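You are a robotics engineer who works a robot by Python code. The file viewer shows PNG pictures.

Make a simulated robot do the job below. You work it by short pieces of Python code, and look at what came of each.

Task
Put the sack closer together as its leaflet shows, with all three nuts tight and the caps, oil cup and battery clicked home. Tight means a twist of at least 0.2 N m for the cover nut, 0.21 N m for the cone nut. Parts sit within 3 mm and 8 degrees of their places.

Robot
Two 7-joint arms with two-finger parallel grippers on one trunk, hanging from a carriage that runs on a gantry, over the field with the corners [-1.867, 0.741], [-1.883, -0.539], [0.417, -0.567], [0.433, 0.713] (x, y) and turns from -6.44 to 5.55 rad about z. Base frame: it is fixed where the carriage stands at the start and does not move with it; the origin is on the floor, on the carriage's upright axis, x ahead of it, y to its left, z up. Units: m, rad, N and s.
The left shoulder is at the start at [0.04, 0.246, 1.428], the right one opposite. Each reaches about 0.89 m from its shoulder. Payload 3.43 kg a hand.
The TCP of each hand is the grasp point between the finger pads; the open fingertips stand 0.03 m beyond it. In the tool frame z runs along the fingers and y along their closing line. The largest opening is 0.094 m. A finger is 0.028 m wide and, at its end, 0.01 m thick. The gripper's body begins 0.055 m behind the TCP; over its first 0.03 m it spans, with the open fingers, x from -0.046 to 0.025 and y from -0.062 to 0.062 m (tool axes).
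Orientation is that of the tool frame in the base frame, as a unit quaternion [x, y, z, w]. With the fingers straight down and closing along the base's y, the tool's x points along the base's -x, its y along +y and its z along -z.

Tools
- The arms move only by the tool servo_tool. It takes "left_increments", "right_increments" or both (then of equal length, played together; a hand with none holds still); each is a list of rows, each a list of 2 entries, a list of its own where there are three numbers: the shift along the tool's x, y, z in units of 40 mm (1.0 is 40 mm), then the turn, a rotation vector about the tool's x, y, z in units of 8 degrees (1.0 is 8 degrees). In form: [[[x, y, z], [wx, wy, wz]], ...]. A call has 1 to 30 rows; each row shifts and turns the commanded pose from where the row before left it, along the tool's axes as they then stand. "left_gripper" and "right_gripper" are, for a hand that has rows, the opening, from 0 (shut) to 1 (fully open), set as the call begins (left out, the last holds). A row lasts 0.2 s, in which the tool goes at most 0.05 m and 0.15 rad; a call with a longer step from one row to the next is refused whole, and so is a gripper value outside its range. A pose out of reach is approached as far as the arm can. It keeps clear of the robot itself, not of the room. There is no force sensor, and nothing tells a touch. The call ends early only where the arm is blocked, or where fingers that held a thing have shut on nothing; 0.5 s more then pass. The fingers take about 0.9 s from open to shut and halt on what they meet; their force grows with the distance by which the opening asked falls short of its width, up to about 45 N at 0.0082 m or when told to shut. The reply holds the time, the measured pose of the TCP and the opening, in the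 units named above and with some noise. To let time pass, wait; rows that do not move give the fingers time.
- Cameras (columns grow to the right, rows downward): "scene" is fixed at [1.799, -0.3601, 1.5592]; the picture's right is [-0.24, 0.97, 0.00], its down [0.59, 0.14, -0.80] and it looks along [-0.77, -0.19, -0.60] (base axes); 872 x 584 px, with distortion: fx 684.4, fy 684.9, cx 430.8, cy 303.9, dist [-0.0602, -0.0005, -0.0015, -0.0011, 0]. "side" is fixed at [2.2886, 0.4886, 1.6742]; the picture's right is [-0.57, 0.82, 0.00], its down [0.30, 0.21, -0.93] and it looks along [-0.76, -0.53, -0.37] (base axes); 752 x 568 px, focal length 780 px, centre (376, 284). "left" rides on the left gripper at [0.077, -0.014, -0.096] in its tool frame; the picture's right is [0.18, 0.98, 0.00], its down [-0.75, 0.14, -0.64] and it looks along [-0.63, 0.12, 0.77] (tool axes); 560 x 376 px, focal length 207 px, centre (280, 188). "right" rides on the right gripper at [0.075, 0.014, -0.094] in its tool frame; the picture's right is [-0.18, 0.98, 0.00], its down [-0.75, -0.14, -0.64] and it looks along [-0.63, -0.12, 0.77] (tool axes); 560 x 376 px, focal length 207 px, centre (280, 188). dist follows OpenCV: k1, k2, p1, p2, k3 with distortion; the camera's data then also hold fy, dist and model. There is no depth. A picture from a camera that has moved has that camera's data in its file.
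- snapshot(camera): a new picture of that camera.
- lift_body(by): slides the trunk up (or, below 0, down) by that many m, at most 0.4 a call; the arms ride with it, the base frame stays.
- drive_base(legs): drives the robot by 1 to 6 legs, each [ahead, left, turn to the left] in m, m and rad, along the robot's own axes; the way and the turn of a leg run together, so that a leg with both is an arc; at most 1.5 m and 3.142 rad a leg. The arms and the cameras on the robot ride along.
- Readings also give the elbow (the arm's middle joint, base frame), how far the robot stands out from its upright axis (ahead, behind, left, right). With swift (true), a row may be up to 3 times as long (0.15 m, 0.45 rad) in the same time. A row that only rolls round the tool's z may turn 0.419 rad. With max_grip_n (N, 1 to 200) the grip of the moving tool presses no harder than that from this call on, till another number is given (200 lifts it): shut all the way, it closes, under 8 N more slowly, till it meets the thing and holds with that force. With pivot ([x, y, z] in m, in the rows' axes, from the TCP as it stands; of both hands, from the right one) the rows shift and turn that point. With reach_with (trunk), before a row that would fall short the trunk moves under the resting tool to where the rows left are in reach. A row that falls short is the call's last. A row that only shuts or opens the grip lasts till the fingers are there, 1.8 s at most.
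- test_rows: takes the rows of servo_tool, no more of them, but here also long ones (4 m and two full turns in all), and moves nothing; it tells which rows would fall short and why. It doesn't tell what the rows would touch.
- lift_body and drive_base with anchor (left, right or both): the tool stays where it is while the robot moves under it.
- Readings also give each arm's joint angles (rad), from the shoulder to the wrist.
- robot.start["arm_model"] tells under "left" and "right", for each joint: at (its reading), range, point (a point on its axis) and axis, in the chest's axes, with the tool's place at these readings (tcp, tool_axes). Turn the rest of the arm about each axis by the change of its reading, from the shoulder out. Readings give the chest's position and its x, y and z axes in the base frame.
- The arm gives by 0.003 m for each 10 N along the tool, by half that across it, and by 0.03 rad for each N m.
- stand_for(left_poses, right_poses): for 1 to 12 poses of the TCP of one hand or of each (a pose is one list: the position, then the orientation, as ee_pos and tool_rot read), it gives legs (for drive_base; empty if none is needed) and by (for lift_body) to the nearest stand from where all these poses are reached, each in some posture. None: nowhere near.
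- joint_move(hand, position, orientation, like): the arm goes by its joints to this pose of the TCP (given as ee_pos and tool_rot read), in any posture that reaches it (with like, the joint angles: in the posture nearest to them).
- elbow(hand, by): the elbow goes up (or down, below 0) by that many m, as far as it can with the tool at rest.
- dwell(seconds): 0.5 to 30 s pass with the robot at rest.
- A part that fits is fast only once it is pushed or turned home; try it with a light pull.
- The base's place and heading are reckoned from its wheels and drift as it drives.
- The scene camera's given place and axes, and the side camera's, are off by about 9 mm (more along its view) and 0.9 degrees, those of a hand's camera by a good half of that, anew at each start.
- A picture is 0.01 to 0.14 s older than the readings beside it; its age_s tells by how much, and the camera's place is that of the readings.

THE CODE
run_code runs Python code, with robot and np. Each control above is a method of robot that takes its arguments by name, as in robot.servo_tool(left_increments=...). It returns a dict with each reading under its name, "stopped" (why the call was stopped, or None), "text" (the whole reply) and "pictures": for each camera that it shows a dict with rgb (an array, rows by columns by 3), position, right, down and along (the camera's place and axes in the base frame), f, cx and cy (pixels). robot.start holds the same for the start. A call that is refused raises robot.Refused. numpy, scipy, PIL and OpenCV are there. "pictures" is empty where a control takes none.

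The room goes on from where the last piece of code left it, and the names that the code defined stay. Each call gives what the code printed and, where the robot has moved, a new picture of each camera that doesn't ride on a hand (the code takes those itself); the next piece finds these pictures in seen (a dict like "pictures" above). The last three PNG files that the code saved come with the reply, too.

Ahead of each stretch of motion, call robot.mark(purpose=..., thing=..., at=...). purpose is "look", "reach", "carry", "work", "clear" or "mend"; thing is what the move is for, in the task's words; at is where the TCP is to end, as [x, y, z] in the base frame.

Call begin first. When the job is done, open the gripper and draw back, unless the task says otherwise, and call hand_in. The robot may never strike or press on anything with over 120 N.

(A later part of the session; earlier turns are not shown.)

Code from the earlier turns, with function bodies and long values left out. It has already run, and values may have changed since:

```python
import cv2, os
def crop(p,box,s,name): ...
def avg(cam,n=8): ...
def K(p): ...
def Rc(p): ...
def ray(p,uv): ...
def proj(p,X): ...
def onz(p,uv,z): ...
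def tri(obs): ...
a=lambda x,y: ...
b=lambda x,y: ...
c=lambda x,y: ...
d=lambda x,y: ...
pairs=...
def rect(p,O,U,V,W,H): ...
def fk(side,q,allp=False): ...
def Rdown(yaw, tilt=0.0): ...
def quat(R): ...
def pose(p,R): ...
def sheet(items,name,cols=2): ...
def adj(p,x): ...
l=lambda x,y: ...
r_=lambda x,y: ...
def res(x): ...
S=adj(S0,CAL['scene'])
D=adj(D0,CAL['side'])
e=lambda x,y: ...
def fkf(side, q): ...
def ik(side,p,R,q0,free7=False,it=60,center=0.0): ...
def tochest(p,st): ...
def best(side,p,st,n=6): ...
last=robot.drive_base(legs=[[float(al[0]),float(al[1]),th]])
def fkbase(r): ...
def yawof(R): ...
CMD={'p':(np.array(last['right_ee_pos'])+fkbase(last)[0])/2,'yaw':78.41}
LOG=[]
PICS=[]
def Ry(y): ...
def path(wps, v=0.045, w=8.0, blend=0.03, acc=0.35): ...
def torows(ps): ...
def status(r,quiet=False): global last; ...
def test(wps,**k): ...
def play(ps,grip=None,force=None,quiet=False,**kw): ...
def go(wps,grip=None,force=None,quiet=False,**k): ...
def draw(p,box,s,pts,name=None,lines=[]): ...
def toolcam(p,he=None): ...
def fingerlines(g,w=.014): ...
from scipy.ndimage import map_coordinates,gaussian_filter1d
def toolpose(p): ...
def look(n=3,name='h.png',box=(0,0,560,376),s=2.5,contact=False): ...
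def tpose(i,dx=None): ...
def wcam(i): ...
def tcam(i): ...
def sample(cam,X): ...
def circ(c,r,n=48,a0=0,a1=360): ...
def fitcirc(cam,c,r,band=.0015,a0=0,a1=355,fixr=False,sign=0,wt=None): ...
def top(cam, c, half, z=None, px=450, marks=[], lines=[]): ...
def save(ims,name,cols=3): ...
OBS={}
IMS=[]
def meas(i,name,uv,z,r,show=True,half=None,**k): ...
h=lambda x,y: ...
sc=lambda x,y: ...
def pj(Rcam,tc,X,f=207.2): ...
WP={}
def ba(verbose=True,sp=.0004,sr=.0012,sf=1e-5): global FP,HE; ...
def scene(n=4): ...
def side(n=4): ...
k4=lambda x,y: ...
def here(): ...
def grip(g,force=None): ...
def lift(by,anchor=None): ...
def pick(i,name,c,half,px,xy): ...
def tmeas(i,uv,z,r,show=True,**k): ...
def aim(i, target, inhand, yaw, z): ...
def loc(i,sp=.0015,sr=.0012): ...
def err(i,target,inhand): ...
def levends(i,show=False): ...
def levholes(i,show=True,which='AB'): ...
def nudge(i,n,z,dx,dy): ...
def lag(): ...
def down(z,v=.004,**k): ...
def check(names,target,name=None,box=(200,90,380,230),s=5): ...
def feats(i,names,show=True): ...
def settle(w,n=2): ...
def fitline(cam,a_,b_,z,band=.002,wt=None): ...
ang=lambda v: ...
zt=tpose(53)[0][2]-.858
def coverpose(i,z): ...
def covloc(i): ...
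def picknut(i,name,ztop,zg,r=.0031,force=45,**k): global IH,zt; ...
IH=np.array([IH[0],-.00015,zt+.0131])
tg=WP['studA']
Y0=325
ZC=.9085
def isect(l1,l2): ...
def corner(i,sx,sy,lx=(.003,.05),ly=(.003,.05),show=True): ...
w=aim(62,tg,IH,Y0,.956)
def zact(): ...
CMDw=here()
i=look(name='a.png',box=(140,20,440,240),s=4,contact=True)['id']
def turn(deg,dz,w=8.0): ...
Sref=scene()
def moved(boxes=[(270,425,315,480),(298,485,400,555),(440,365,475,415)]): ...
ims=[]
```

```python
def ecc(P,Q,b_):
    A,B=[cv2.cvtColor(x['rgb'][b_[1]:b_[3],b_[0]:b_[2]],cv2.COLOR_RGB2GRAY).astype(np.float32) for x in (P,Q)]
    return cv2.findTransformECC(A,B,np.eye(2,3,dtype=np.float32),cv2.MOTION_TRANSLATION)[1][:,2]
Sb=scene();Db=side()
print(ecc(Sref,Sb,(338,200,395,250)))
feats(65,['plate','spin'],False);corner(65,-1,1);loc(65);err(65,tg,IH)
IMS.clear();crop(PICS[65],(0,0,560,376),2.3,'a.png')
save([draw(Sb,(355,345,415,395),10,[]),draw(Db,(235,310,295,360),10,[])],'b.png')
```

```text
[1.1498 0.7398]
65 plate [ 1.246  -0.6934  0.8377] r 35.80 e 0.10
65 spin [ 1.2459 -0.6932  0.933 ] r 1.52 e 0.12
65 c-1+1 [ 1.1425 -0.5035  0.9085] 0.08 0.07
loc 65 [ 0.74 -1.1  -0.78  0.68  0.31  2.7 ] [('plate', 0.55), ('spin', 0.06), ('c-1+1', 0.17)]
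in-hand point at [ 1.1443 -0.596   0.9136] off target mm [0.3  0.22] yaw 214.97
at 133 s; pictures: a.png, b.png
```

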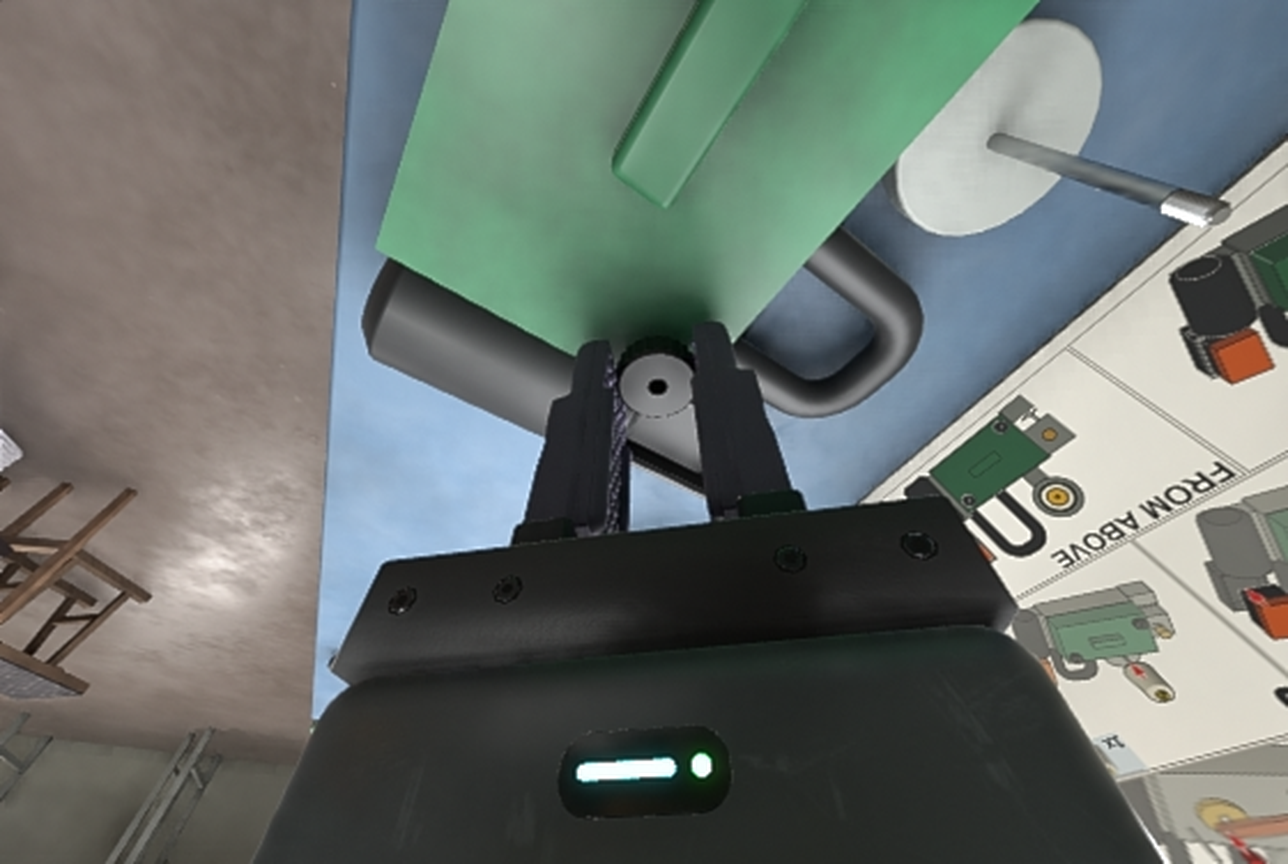

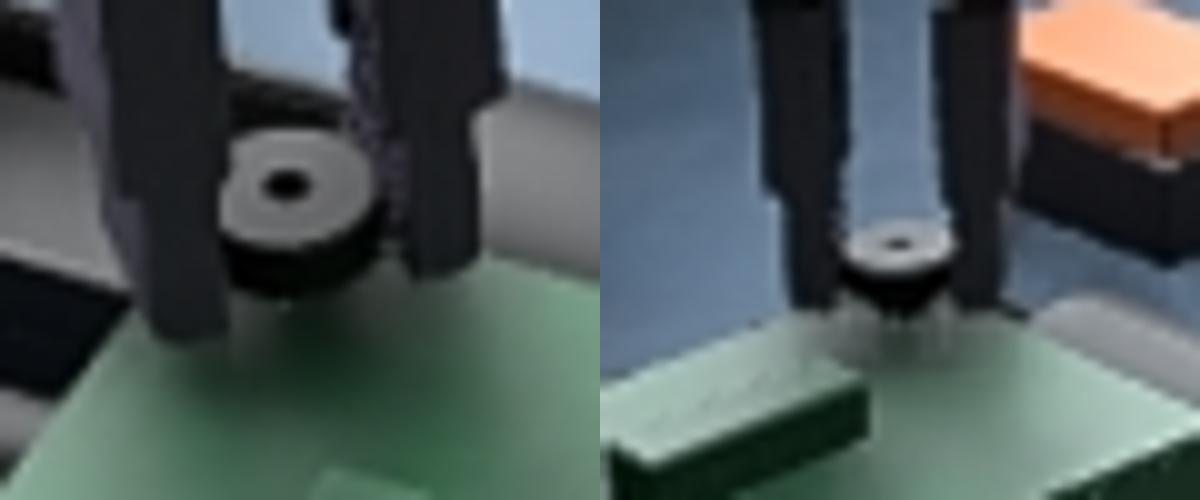

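```python
turn(210,-.0015);moved();look(name=None,contact=True)
Sc=scene();Dc=side()
def wristmove(Sa,Da,Sb,Db):
    X=CMD['p']+[0,0,.195];us=proj(S,X);ud=proj(D,X)
    bs=tuple(np.r_[us-[24,22],us+[24,22]].astype(int));bd=tuple(np.r_[ud-[17,14],ud+[17,14]].astype(int))
    Y,_=tri([(S,us+ecc(Sa,Sb,bs)),(D,ud+ecc(Da,Db,bd))]); print('   wrist moved mm',np.round((Y-X)*1e3,2)); return Y-X
wristmove(Sb,Db,Sc,Dc)
corner(66,-1,1,show=False);loc(66);err(66,tg,IH)
def bright(im,g=.5): return (255*(im/255.)**g).astype(np.uint8)
save([bright(draw(PICS[i],(255,130,315,190),7,[])) for i in (64,65,66)],'a.png')
```

```text
t 138.8 cmd [ 1.1438 -0.5967  0.9408] 5.0 meas-cmd mm [0.3 0.7 3.8] fk [-0.  -0.1  5.1] rot deg [0.21 0.35 0.16] grip 0.0253 
   q [-0.367, 1.595, -0.986, 1.292, -0.229, 0.302, 2.796] chest z 1.4882 stopped None
   !! ["right joints allow a turn about the tool's z of: [0.175, -5.76]"]
   part bottom 0.9126 lag 4.5 mm
   machine shift px [array([-0.01,  0.01], dtype=float32), array([0.  , 0.01], dtype=float32), array([-0.01,  0.01], dtype=float32)]
pic 66
   wrist moved mm [-0.27 -1.94 -1.03]
66 c-1+1 [ 1.1442 -0.5055  0.9085] 0.09 0.13
loc 66 [-0.89  0.57 -0.01  0.    0.02  0.04] [('c-1+1', 0.02)]
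in-hand point at [ 1.1432 -0.5959  0.9126] off target mm [-0.86  0.35] yaw 5.11
at 139 s; pictures: scene, side, a.png
```

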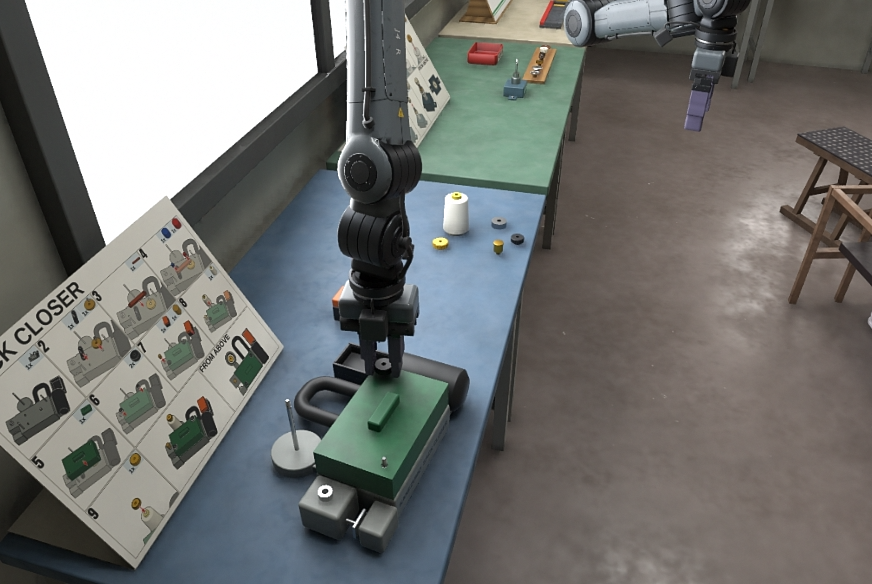

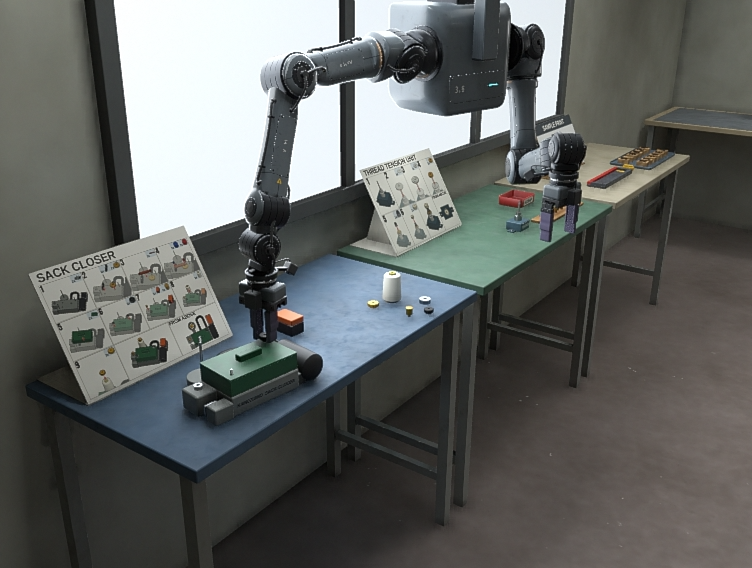

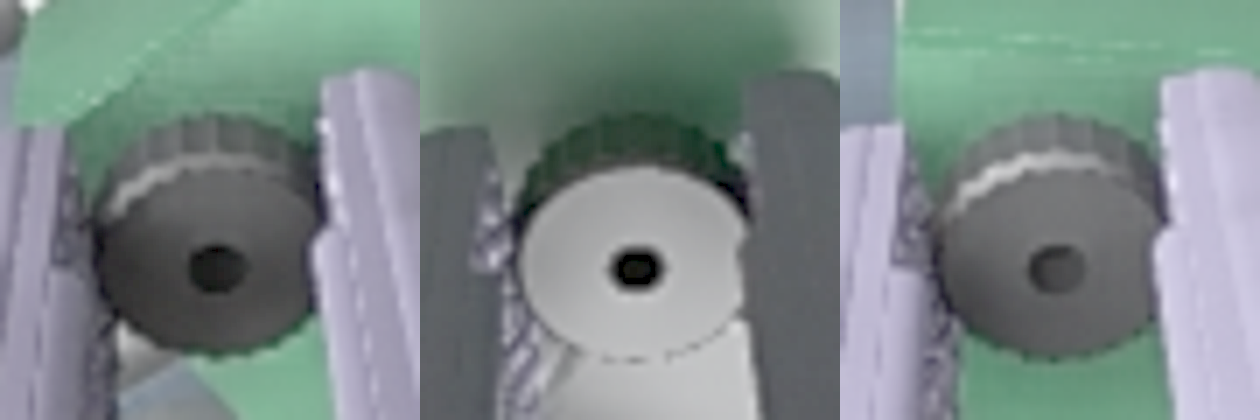

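```python
def roll(deg,grip=None,w=23.5,pre=0):
    p0=here(); ps=path([[p0[0],p0[1],p0[2],p0[3]+deg]],w=w,acc=.4); ps[:,:3]=p0[:3]
    play(np.array([p0]*pre+list(ps)),grip=grip)
def regrip(Y,relax,op=.40,r=.0031,force=45):
    global IH
    p0=here();p0[2]+=relax
    play(np.array([p0]*3),grip=op,quiet=True)
    roll(Y-p0[3])
    grip(0,force=force)
    j=look(name=None)['id']
    # the nut sits on the stud's axis: find its top where the ray through its hole passes that axis
    A=tmeas(j,[0,0,0],zt,r,band=.002,sign=1,show=False)
    return j,A
j,A=regrip(325,.0032)
print(zact())
corner(j,-1,1,show=False);loc(j);err(j,tg,IH)
Sb=scene();Db=side()
turn(160,-.0018);turn(162,-.001);moved()
j2=look(name=None,contact=True)['id'];Sc=scene();Dc=side();wristmove(Sb,Db,Sc,Dc)
save([bright(draw(PICS[i],(255,130,315,190),7,[])) for i in (j,j2)]+[draw(Dc,(245,320,287,362),10,[])],'a.png')
```

```text
!! ["right joints allow a turn about the tool's z of: [0.175, -5.76]"]
t 143.1 cmd [ 1.1438 -0.5967  0.944 ] 325.0 meas-cmd mm [ 0.7  0.5 -0.5] fk [-0.3  1.4  0.7] rot deg [-0.18  0.18 -0.17] grip 0.0372 
   q [-0.443, 1.593, -0.906, 1.292, -0.234, 0.295, -2.784] chest z 1.4881 stopped None
   !! ["right joints allow a turn about the tool's z of: [5.76, -0.175]"]
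t 143.8 cmd [ 1.1438 -0.5967  0.944 ] 325.0 meas-cmd mm [ 0.8  0.6 -0.5] fk [-0.3  1.4  0.7] rot deg [-0.18  0.18 -0.17] grip 0.0244 
   q [-0.443, 1.593, -0.906, 1.292, -0.234, 0.295, -2.784] chest z 1.4881 stopped None
   !! ["right joints allow a turn about the tool's z of: [5.76, -0.175]"]
pic 67
67 in hand [-1.46 -0.19 19.57] r 3.18 e 0.09
0.9440913237604018
67 c-1+1 [ 1.1436 -0.5053  0.9085] 0.02 0.0
loc 67 [-0.27  0.35 -0.    0.01  0.01  0.02] [('c-1+1', 0.01)]
in-hand point at [ 1.1437 -0.5961  0.9114] off target mm [-0.33  0.13] yaw 324.79
t 148.3 cmd [ 1.1442 -0.5973  0.9422] 165.0 meas-cmd mm [0.8 0.9 0.8] fk [0.4 1.6 2.3] rot deg [0.01 0.11 0.07] grip 0.0243 
   q [-0.387, 1.59, -0.96, 1.288, -0.234, 0.295, 0.002] chest z 1.4882 stopped None
   !! ["right joints allow a turn about the tool's z of: [2.967, -2.967]"]
   part bottom 0.9111 lag 1.6 mm
t 153.0 cmd [ 1.1436 -0.5969  0.9412] 3.0 meas-cmd mm [0.1 1.7 2.4] fk [0.9 2.2 3.1] rot deg [-0.35  0.22  0.32] grip 0.0244 
   q [-0.337, 1.587, -0.998, 1.286, -0.251, 0.293, 2.817] chest z 1.4882 stopped None
   !! ["right joints allow a turn about the tool's z of: [0.175, -5.76]"]
   part bottom 0.9113 lag 2.7 mm
   machine shift px [array([-0.01,  0.01], dtype=float32), array([-0., -0.], dtype=float32), array([-0.03,  0.02], dtype=float32)]
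pic 68
   wrist moved mm [-0.71  0.17 -1.3 ]
at 153 s; pictures: scene, side, a.png
```

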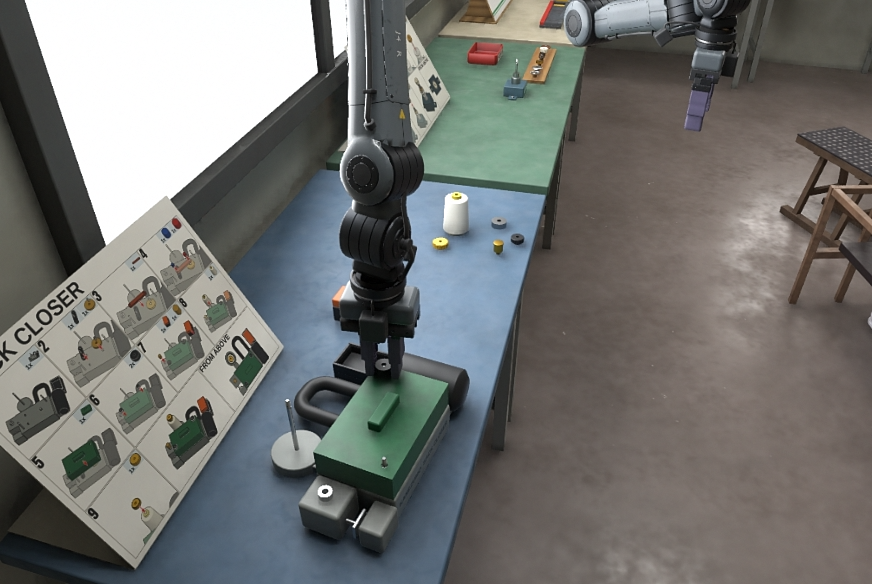

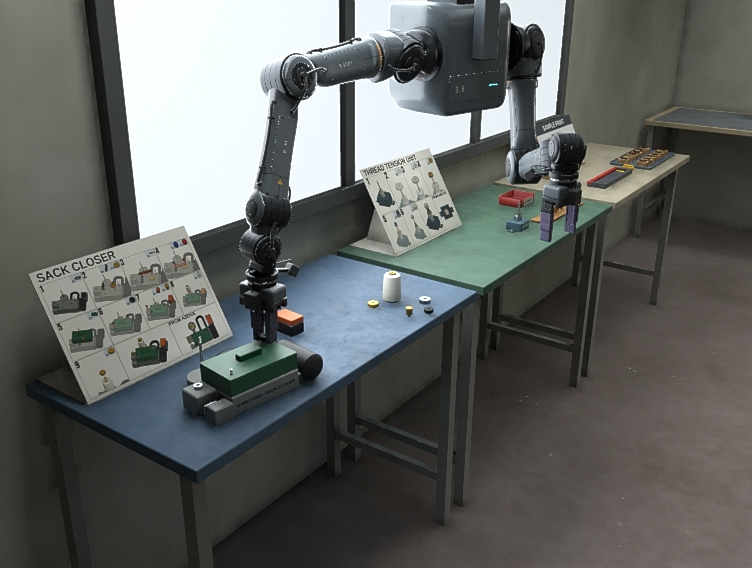

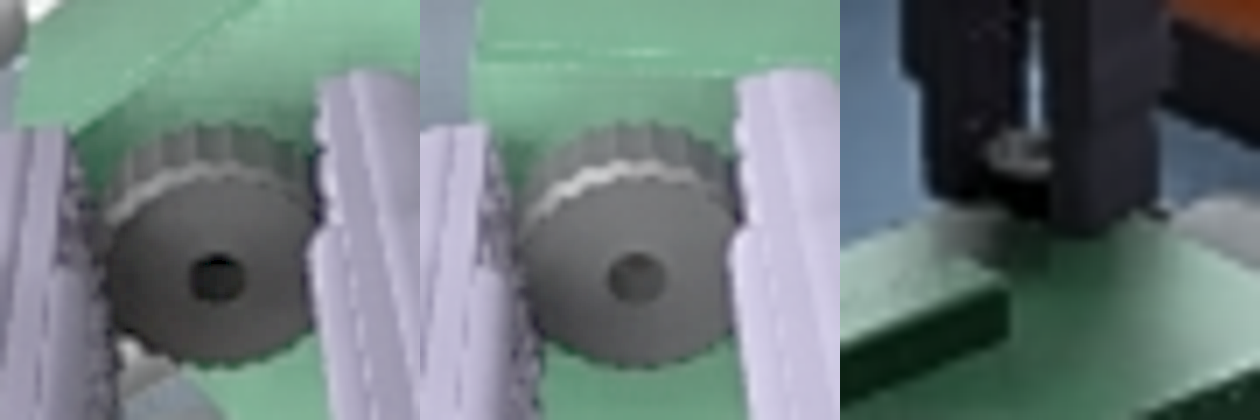

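```python
def knurl(i,A=None,r=.0133,dz=.004,N=None):
    cam=tcam(i); A=fitcirc(cam,np.array([0,0,zt]),.0031,band=.002,sign=1)[0] if A is None else A
    t=np.radians(np.arange(-50,51,.5)); X=np.stack([A+np.c_[r*np.cos(t),r*np.sin(t),0*t+d_] for d_ in np.linspace(.002,.007,6)])
    I=np.log(sample(cam,X).mean((0,2)).clip(1)); return I-gaussian_filter1d(I,16)
def yawlag(i): p=PICS[i]; return round((yawof(p['tp'][1])-p['log']['yaw']+180)%360-180,2)
def stroke(Y0,Y1,relax,pre=.002,w=16):
    j,A=regrip(Y0,relax); Sb=scene(3);Db=side(3)
    p0=here(); ps=path([[p0[0],p0[1],p0[2],Y1]],w=w,acc=.4); ps[:,:3]=[p0[0],p0[1],p0[2]-pre]
    ps=np.vstack([[p0[0],p0[1],p0[2]-pre,p0[3]],ps]) if abs(ps[0,3]-p0[3])>8 else ps
    play(ps); moved()
    j2=look(name=None,contact=True)['id'];Sc=scene(3);Dc=side(3);dm=wristmove(Sb,Db,Sc,Dc);print('   yaw lag',yawlag(j),yawlag(j2))
    u=proj(D,CMD['p']-[0,0,.025]).astype(int)
    save([bright(draw(PICS[i],(255,130,315,190),7,[])) for i in (j,j2)]+[draw(Dc,(u[0]-21,u[1]-21,u[0]+21,u[1]+21),10,[])],'a.png'); return dm
stroke(325,3,.0023)
```

```text
!! ["right joints allow a turn about the tool's z of: [0.175, -5.76]"]
t 157.6 cmd [ 1.1436 -0.5969  0.9435] 325.0 meas-cmd mm [0.3 2.6 0.3] fk [1.  0.7 1.5] rot deg [ 0.07 -0.14  0.09] grip 0.0374 
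   q [-0.442, 1.595, -0.913, 1.293, -0.225, 0.291, -2.786] chest z 1.4881 stopped None
   !! ["right joints allow a turn about the tool's z of: [5.76, -0.175]"]
t 158.3 cmd [ 1.1436 -0.5969  0.9435] 325.0 meas-cmd mm [0.2 2.2 0.2] fk [1.  0.5 1.5] rot deg [ 0.07 -0.14  0.09] grip 0.0242 
   q [-0.442, 1.595, -0.913, 1.293, -0.225, 0.291, -2.786] chest z 1.4881 stopped None
   !! ["right joints allow a turn about the tool's z of: [5.76, -0.175]"]
pic 69
69 in hand [-0.77 -0.08 19.57] r 3.20 e 0.09
t 163.1 cmd [ 1.1436 -0.5969  0.9415] 3.0 meas-cmd mm [0.4 0.9 1.8] fk [0.4 1.5 2.4] rot deg [-0.35  0.22 -0.25] grip 0.0242 
   q [-0.333, 1.587, -1.004, 1.288, -0.251, 0.291, 2.826] chest z 1.4881 stopped None
   !! ["right joints allow a turn about the tool's z of: [0.175, -5.76]"]
   machine shift px [array([-0.01,  0.  ], dtype=float32), array([-0.01, -0.  ], dtype=float32), array([-0.03,  0.02], dtype=float32)]
pic 70
   wrist moved mm [ 0.33  1.67 -0.94]
   yaw lag 0.11 -0.18
at 163 s; pictures: scene, side, a.png
```

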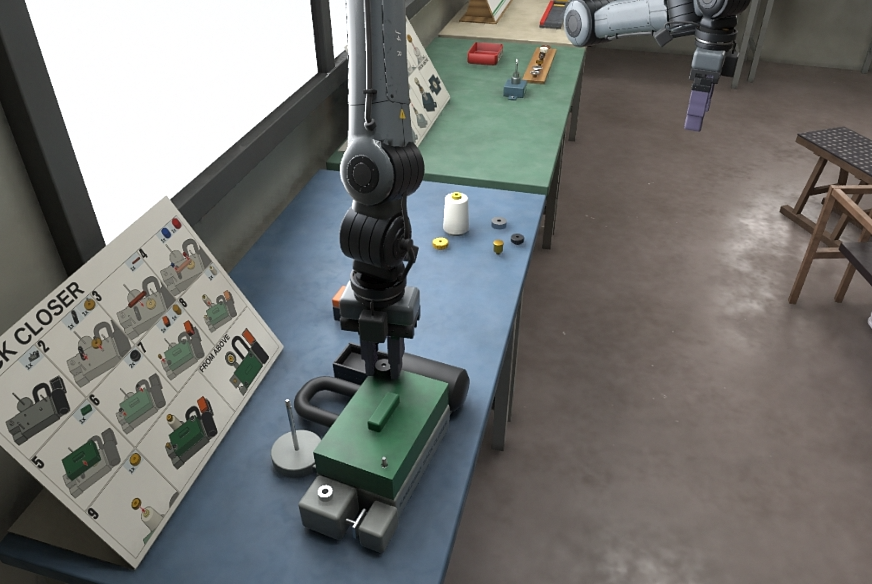

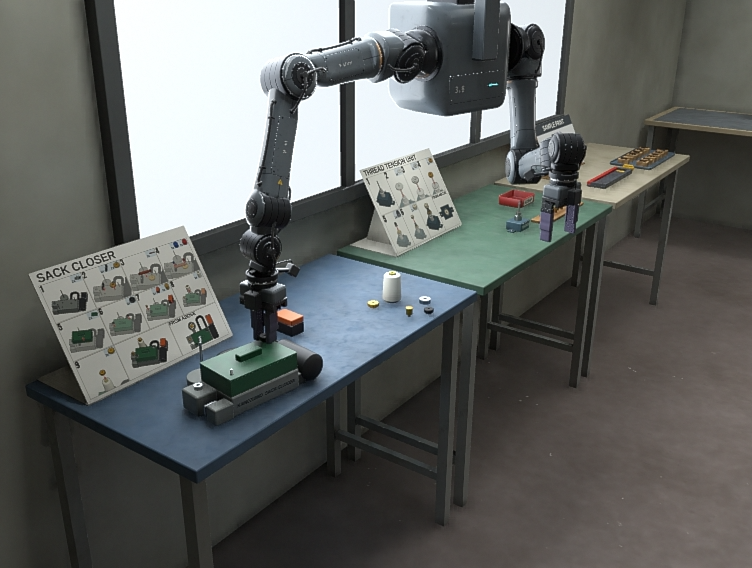

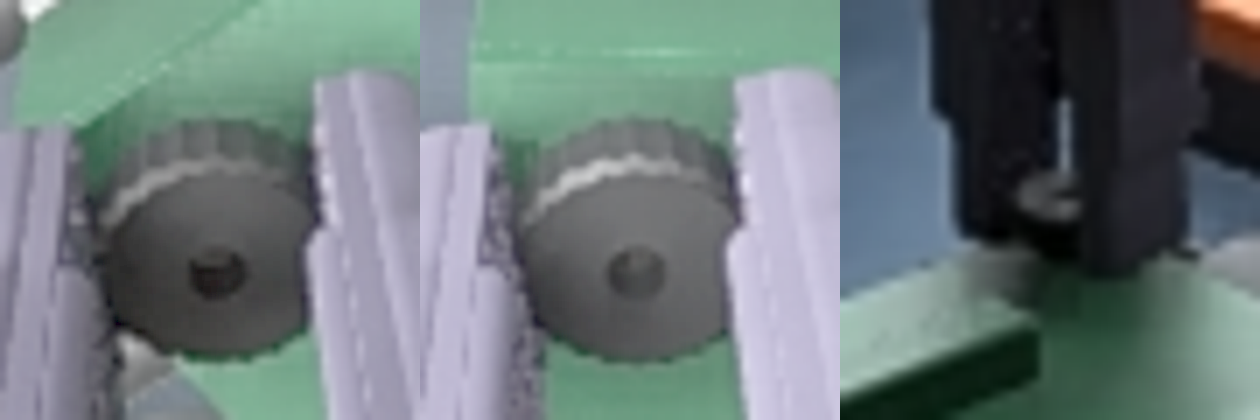

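```python
def scenefix(name,r=.0022):
    # the scene camera, shifted so that it sees this stud's top where the hand camera does
    c_,_,_=fitcirc(S,onz(S,pairs[name+'_top'][0],WP[name if name!='spindle' else 'spin'][2]),r,band=.001,sign=-1)
    return (WP[name if name!='spindle' else 'spin']-c_)
def nuttop(name,Sn=None,z0=.925,r=.0031):
    Sn=dict(Sn or scene(4)); Sn['position']=Sn['position']+scenefix(name); X=WP[name if name!='spindle' else 'spin']
    c_,rr,e_=fitcirc(Sn,[X[0],X[1],z0],r,band=.002,sign=1); uv=proj(Sn,c_)
    zs=np.arange(z0-.015,z0+.015,.00005); dd=[np.linalg.norm((onz(Sn,uv,z)-X)[:2]) for z in zs]; k=int(np.argmin(dd))
    IMS.append(top(Sn,c_,.018,px=300,marks=[(c_,rr)]))
    print('   nut top z %.4f (miss %.2f mm, r %.2f)'%(zs[k],dd[k]*1e3,rr*1e3)); return zs[k]
nuttop('studA',Sc);nuttop('studA')
save(IMS,'a.png');IMS.clear()
```

```text
nut top z 0.9249 (miss 0.18 mm, r 3.09)
   nut top z 0.9244 (miss 0.12 mm, r 2.77)
at 163 s; pictures: a.png
```

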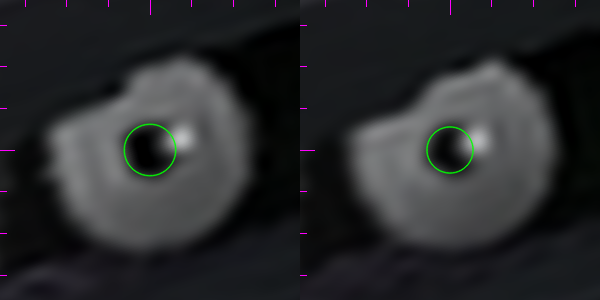

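```python
def nuttop(name,Sn=None,z0=.924,r=.0123,a0=-100,a1=30,**k):
    Sn=dict(Sn or scene(4)); Sn['position']=Sn['position']+scenefix(name); X=WP[name if name!='spindle' else 'spin']
    c_,rr,e_=fitcirc(Sn,[X[0],X[1],z0],r,band=.002,a0=a0,a1=a1,fixr=True,**(k or dict(sign=-1))); uv=proj(Sn,c_)
    zs=np.arange(z0-.015,z0+.015,.00005); dd=[np.linalg.norm((onz(Sn,uv,z)-X)[:2]) for z in zs]; k=int(np.argmin(dd))
    IMS.append(top(Sn,c_,.02,px=300,marks=[(c_,rr)]))
    print('   nut top z %.4f (miss %.2f mm)'%(zs[k],dd[k]*1e3)); return zs[k]
nuttop('studA',Sc);nuttop('studA')
stroke(325,3,.0017,pre=.0016,w=20);nuttop('studA')
save(IMS,'b.png');IMS.clear()
```

```text
nut top z 0.9250 (miss 0.22 mm)
   nut top z 0.9240 (miss 0.17 mm)
   !! ["right joints allow a turn about the tool's z of: [0.175, -5.76]"]
t 167.7 cmd [ 1.1436 -0.5969  0.9432] 325.0 meas-cmd mm [0.2 1.7 0.3] fk [0.4 0.9 1. ] rot deg [ 0.18 -0.18 -0.02] grip 0.0381 
   q [-0.44, 1.593, -0.915, 1.293, -0.223, 0.29, -2.784] chest z 1.4881 stopped None
   !! ["right joints allow a turn about the tool's z of: [5.76, -0.175]"]
t 168.4 cmd [ 1.1436 -0.5969  0.9432] 325.0 meas-cmd mm [ 0.3  1.4 -0.4] fk [0.1 1.9 1.3] rot deg [ 0.18 -0.18 -0.02] grip 0.025 
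   q [-0.44, 1.595, -0.916, 1.297, -0.22, 0.286, -2.78] chest z 1.4881 stopped None
   !! ["right joints allow a turn about the tool's z of: [5.76, -0.175]"]
pic 71
71 in hand [-1.18 -0.08 19.57] r 3.22 e 0.09
t 172.4 cmd [ 1.1436 -0.5969  0.9416] 3.0 meas-cmd mm [-0.4  0.9  2.1] fk [-0.   1.7  2.2] rot deg [-0.12  0.34 -0.02] grip 0.0249 
   q [-0.33, 1.587, -1.012, 1.286, -0.239, 0.297, 2.826] chest z 1.4883 stopped None
   !! ["right joints allow a turn about the tool's z of: [0.175, -5.76]"]
   machine shift px [array([-0.01,  0.  ], dtype=float32), array([-0.01,  0.  ], dtype=float32), array([-0.03,  0.03], dtype=float32)]
pic 72
   wrist moved mm [ 1.09  0.31 -0.93]
   yaw lag -0.07 -0.03
   nut top z 0.9232 (miss 0.20 mm)
at 172 s; pictures: scene, side, a.png, b.png
```

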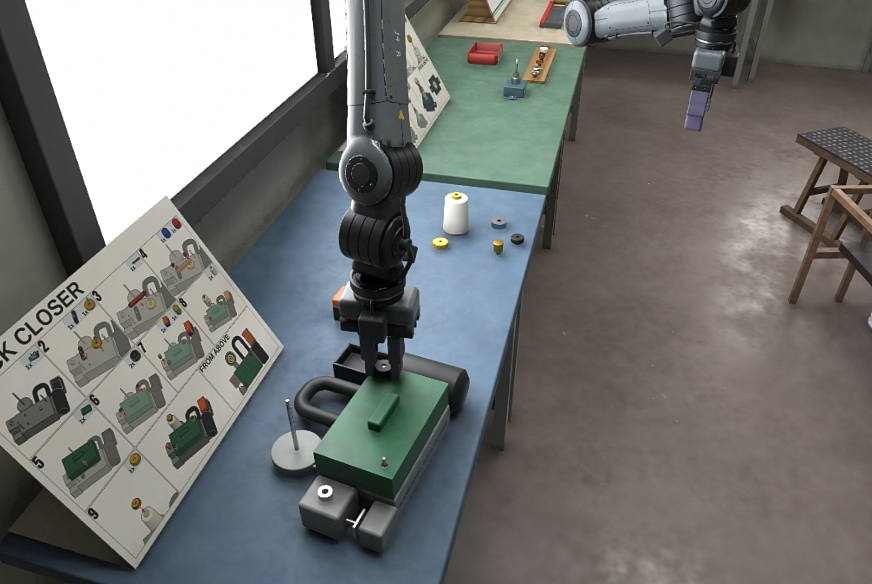

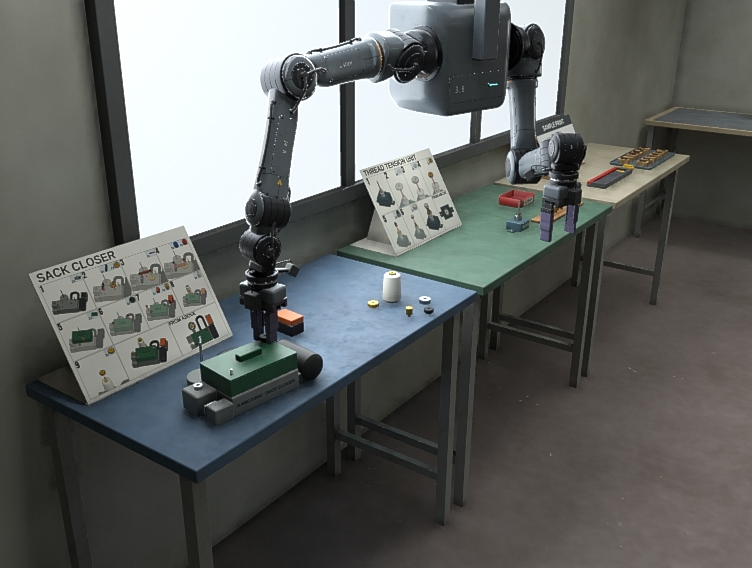

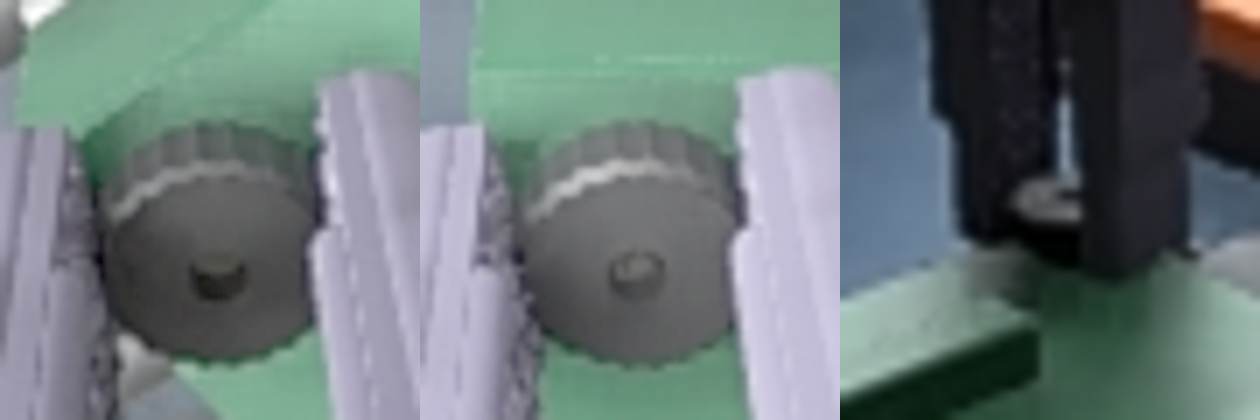

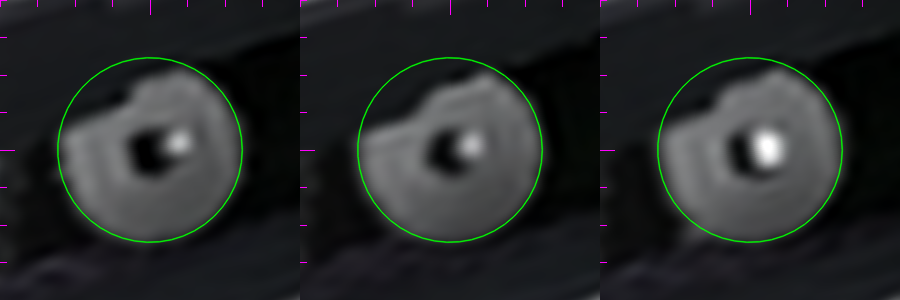

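```python
stroke(325,3,.0008,pre=.0016,w=20);nuttop('studA');IMS.clear()
```

```text
!! ["right joints allow a turn about the tool's z of: [0.175, -5.76]"]
t 177.1 cmd [ 1.1436 -0.5969  0.9424] 325.0 meas-cmd mm [1.3 2.3 1.8] fk [0.5 2.4 1.5] rot deg [-0.07 -0.22  0.2 ] grip 0.0379 
   q [-0.403, 1.59, -0.941, 1.292, -0.237, 0.286, -2.793] chest z 1.4881 stopped None
   !! ["right joints allow a turn about the tool's z of: [5.76, -0.175]"]
t 177.8 cmd [ 1.1436 -0.5969  0.9424] 325.0 meas-cmd mm [0.8 1.5 1.7] fk [0.2 1.6 1.4] rot deg [-0.14 -0.07  0.2 ] grip 0.0254 
   q [-0.403, 1.59, -0.941, 1.292, -0.239, 0.286, -2.793] chest z 1.4881 stopped None
   !! ["right joints allow a turn about the tool's z of: [5.76, -0.175]"]
pic 73
73 in hand [-0.01 -0.09 19.57] r 3.47 e 0.20
t 181.8 cmd [ 1.1436 -0.5969  0.9408] 3.0 meas-cmd mm [1.5 1.2 1.3] fk [0.2 1.1 1.8] rot deg [-0.11 -0.    1.13] grip 0.0248 
   q [-0.326, 1.585, -1.016, 1.288, -0.241, 0.286, 2.806] chest z 1.4881 stopped None
   !! ["right joints allow a turn about the tool's z of: [0.175, -5.76]"]
   machine shift px [array([0.  , 0.01], dtype=float32), array([-0., -0.], dtype=float32), array([-0.01,  0.01], dtype=float32)]
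pic 74
   wrist moved mm [ 1.   -0.39 -1.01]
   yaw lag 0.14 1.07
   nut top z 0.9226 (miss 0.13 mm)
at 182 s; pictures: scene, side, a.png
```

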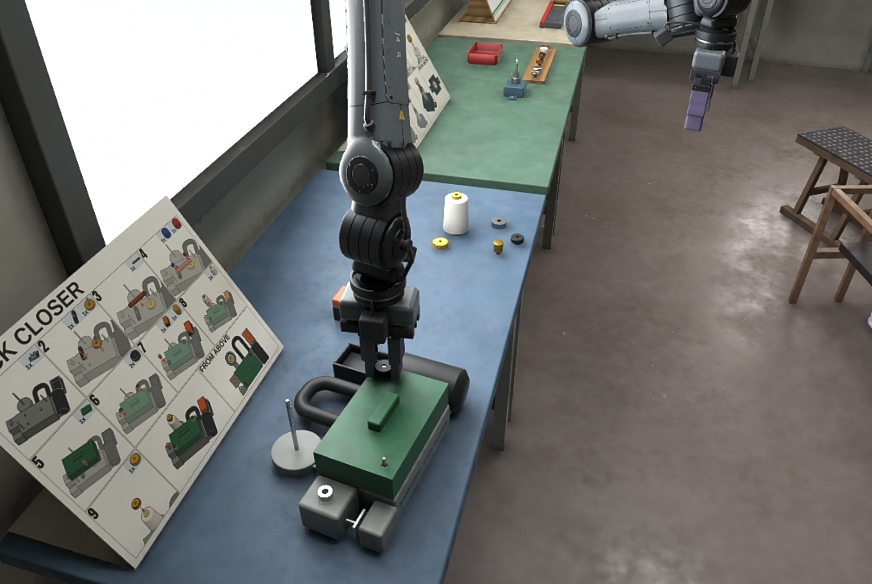

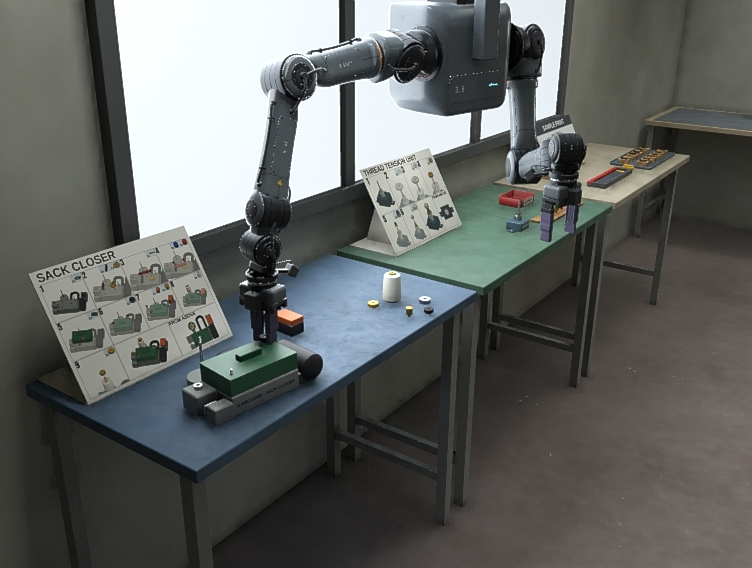

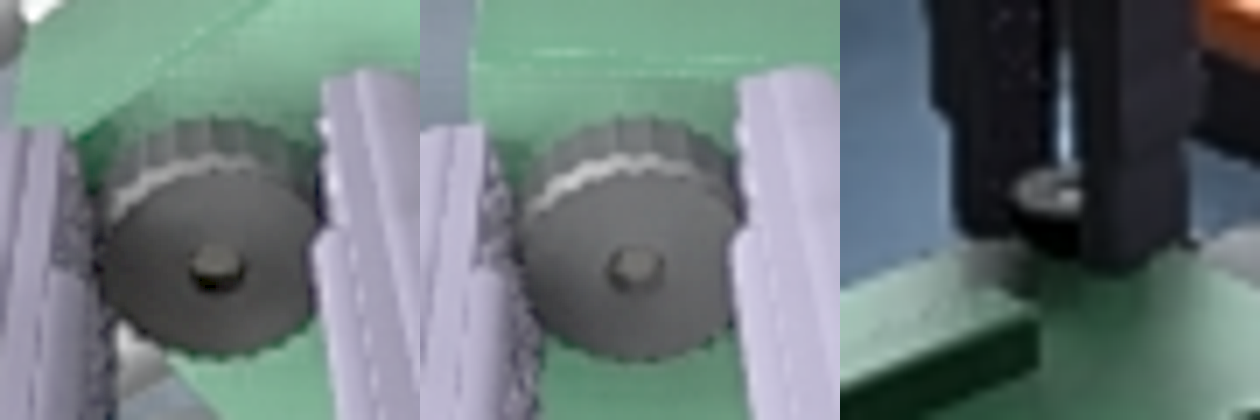

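```python
def confirm(deg=7):
    j=len(PICS)-1; p0=here()
    play(np.array([[*p0[:3],p0[3]-deg/2],[*p0[:3],p0[3]-deg]]))
    j2=look(name=None,contact=True)['id'];print('yaw lag',yawlag(j),yawlag(j2));moved()
    def plan(i):
        t,R=tpose(i); return bright(top(wcam(i),t+R@[0,0,zt],.021,px=420))
    save([bright(draw(PICS[i],(255,130,315,190),7,[])) for i in (j,j2)]+[plan(j),plan(j2)],'a.png',2)
confirm()
```

```text
t 182.5 cmd [ 1.1436 -0.5969  0.9408] -4.0 meas-cmd mm [-0.3  0.9  1.5] fk [-0.5  1.2  1.8] rot deg [-0.   -0.11  1.14] grip 0.0254 
   q [-0.323, 1.585, -1.016, 1.29, -0.246, 0.284, 2.927] chest z 1.4882 stopped None
   !! ["right joints allow a turn about the tool's z of: [0.0, -5.934]"]
pic 75
yaw lag 1.07 1.03
   machine shift px [array([-0.01, -0.01], dtype=float32), array([-0., -0.], dtype=float32), array([-0.02,  0.03], dtype=float32)]
at 182 s; pictures: scene, side, a.png
```

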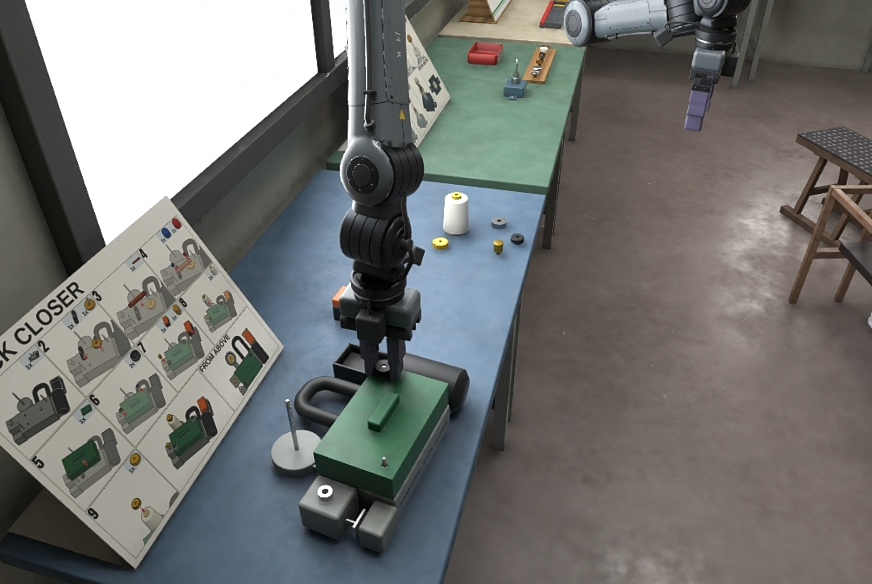

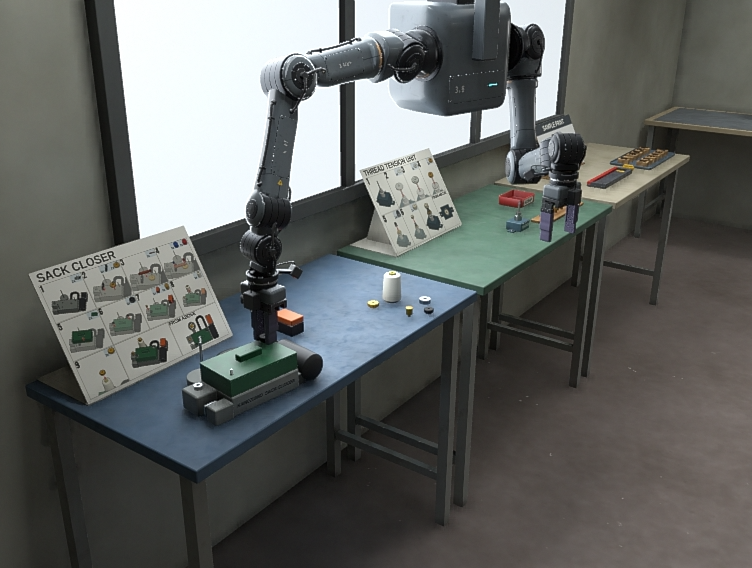

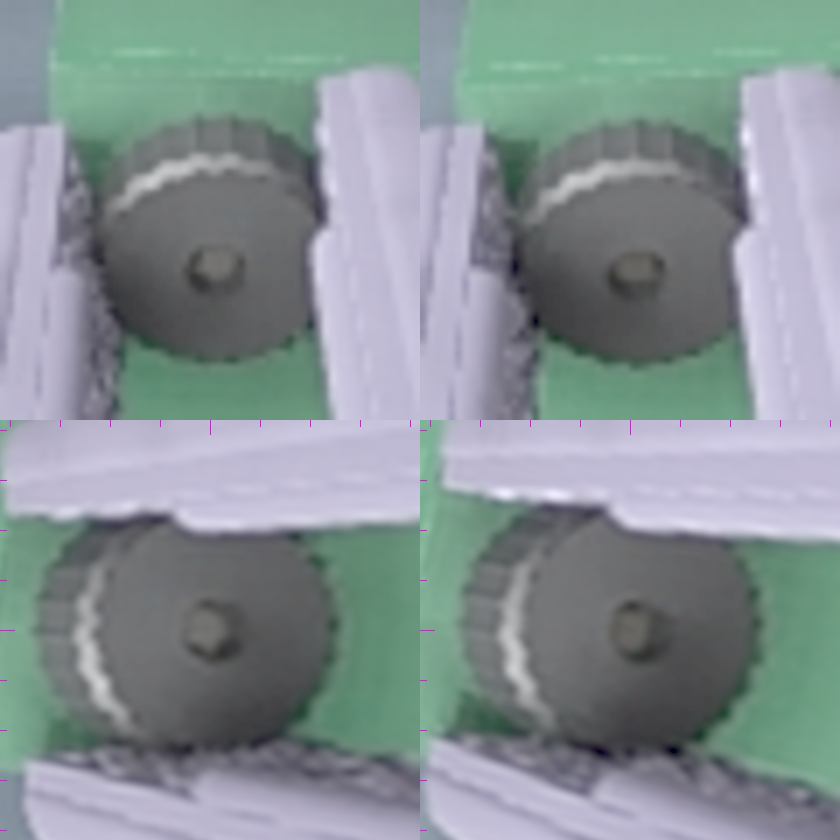

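```python
robot.mark(purpose='clear',thing='cover nut',at=[1.144,-.597,.98])
p0=here()
play(np.array([[p0[0],p0[1],p0[2]+.0012,p0[3]]]*3),grip=.43)
robot.mark(purpose='reach',thing='second cover nut',at=[.624,-.4825,.852])
wp=[[p0[0],p0[1],.988,p0[3]],[1.05,-.575,.985,22],[.6242,-.484,.925,150],[.6242,-.484,.878,150]]
test(wp);go(wp,blend=.02)
look(name='a.png')
```

```text
t 183.3 cmd [ 1.1436 -0.5969  0.942 ] -4.0 meas-cmd mm [1.2 1.8 1.8] fk [1.  1.8 1.6] rot deg [ 0.11 -0.    0.1 ] grip 0.0405 
   q [-0.325, 1.587, -1.019, 1.286, -0.234, 0.293, 2.948] chest z 1.4882 stopped None
   !! ["right joints allow a turn about the tool's z of: [0.0, -5.934]"]
every row is in reach
t 188.5 cmd [ 0.6242 -0.484   0.878 ] 150.0 meas-cmd mm [1.5 0.4 1. ] fk [0.9 0.1 0.8] rot deg [-0.14 -0.08 -0.13] grip 0.0405 
   q [-0.073, 0.869, -1.185, 1.993, -0.496, -1.094, 0.518] chest z 1.4882 stopped None
   !! ["right joints allow a turn about the tool's z of: [4.363, -4.538]"]
pic 76
at 188 s; pictures: scene, side, a.png
```

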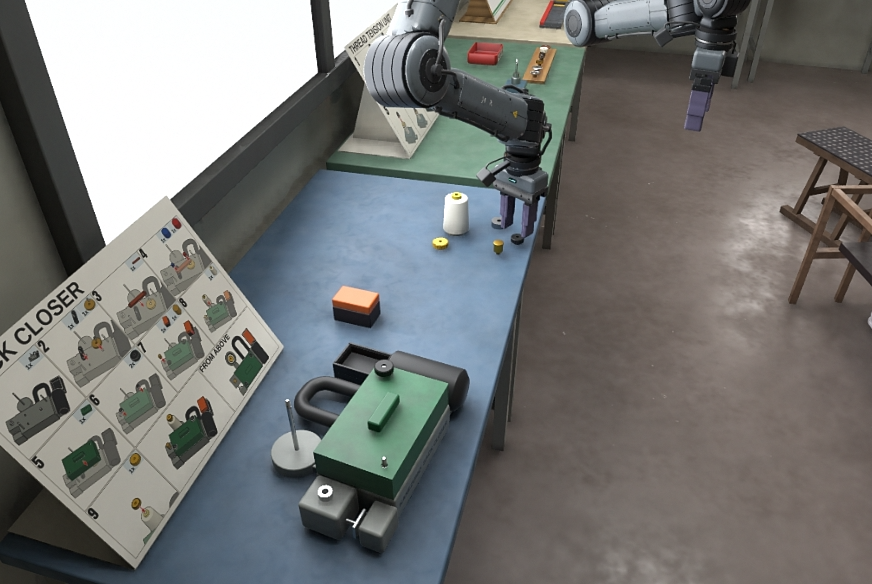

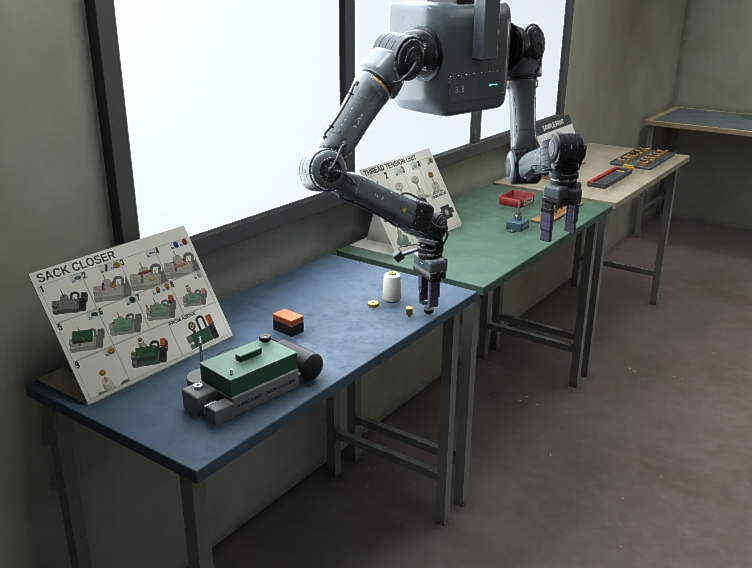

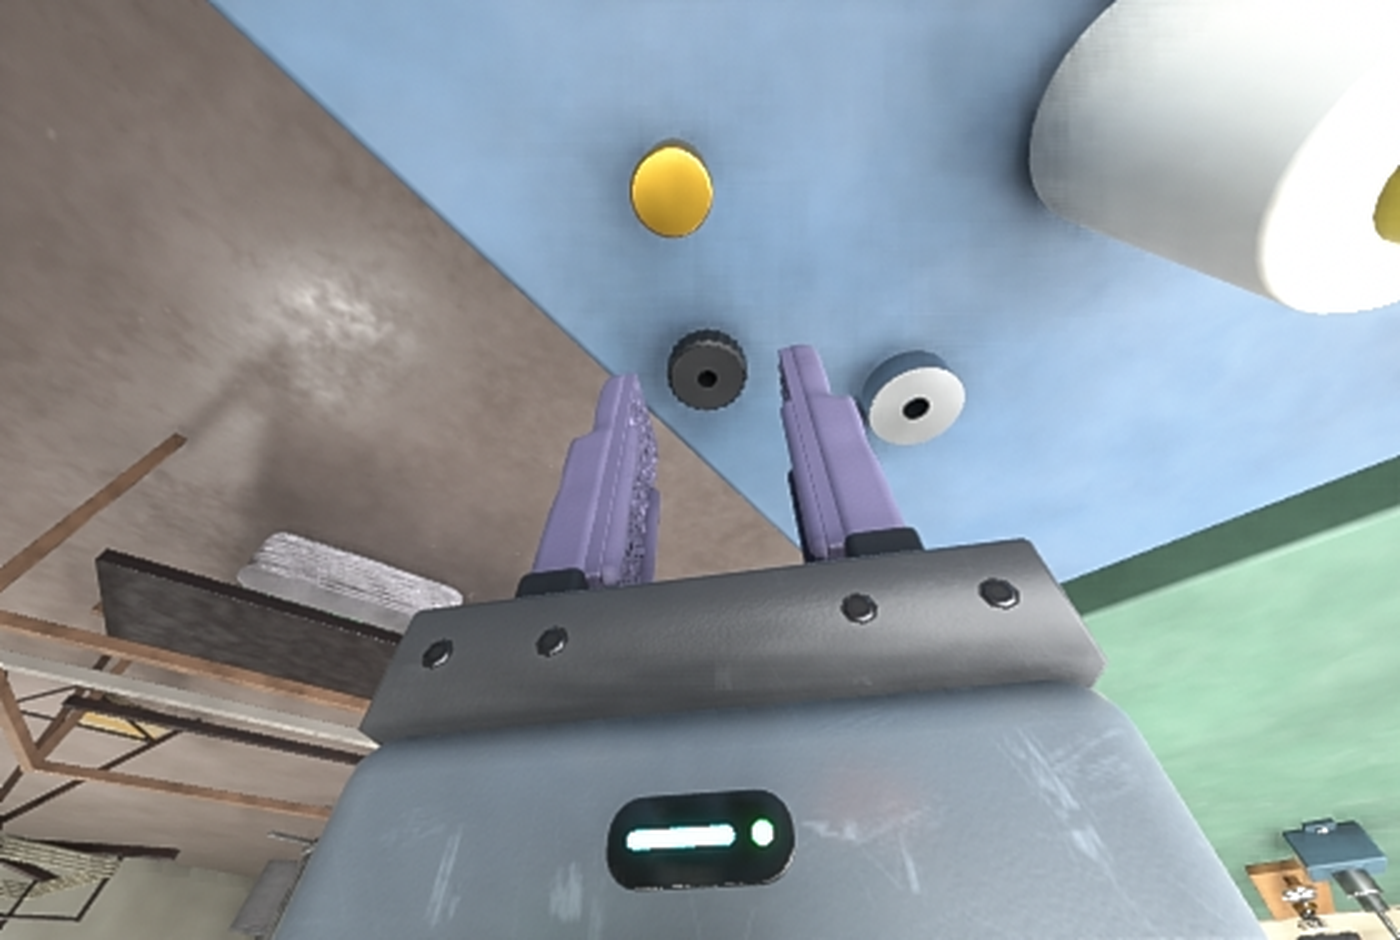

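```python
meas(76,'nutR',h(708,378),.8323,.003,sign=1,show=False)
oc=meas(76,'oil',h(672,191),.846,.010,wt=[-1,0,1],show=False)
picknut(76,'nutR',.8323,.8512,sign=1)
assert .023<last['right_grip_width']<.028
IH=np.array([IH[0],-.00015,zt+.0133]);tg=WP['studB'];Y0=315
xy=tg[:2]-(Ry(Y0)@IH)[:2]-[.0008,.0008]
robot.mark(purpose='carry',thing='second cover nut',at=[float(xy[0]),float(xy[1]),.95])
p0=here()
wp=[[p0[0],p0[1],.915,p0[3]],[.80,-.52,.99,195],[*xy,1.172,Y0]]
test(wp);go(wp,blend=.03)
```

```text
76 nutR [ 0.6248 -0.4812  0.8323] r 3.17 e 0.05
76 oil [ 0.675  -0.5124  0.846 ] r 9.70 e 0.07
t 189.6 cmd [ 0.6239 -0.4815  0.8512] 150.0 meas-cmd mm [-0.8  1.3  4. ] fk [-1.2  2.4  2.4] rot deg [-0.11  0.03 -0.27] grip 0.0405 
   q [-0.049, 0.829, -1.222, 1.901, -0.426, -1.051, 0.459] chest z 1.4882 stopped None
   !! ["right joints allow a turn about the tool's z of: [4.014, -4.538]"]
pic 77
77 in hand [ 0.83  1.16 22.09] r 3.24 e 0.09
t 190.7 cmd [ 0.624  -0.4831  0.8512] 150.0 meas-cmd mm [0.1 1.7 2.2] fk [-0.5  0.9  2.3] rot deg [-0.11  0.03 -0.27] grip 0.024 
   q [-0.051, 0.834, -1.229, 1.904, -0.415, -1.051, 0.456] chest z 1.4881 stopped None
   !! ["right joints allow a turn about the tool's z of: [4.014, -4.538]"]
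pic 78
78 in hand [-0.72 -0.3  21.63] r 3.22 e 0.04
every row is in reach
t 196.0 cmd [ 1.2965 -0.5485  1.172 ] 315.0 meas-cmd mm [ 0.5  2.7 -0.4] fk [0.9 1.8 1. ] rot deg [ 0.02 -0.26 -0.03] grip 0.024 
   q [-0.583, 1.963, -0.922, 1.009, -0.044, 0.881, -2.356] chest z 1.4885 stopped None
   !! ["right joints allow a turn about the tool's z of: [6.283, -1.396]"]
at 196 s; pictures: scene, side, a.png
```

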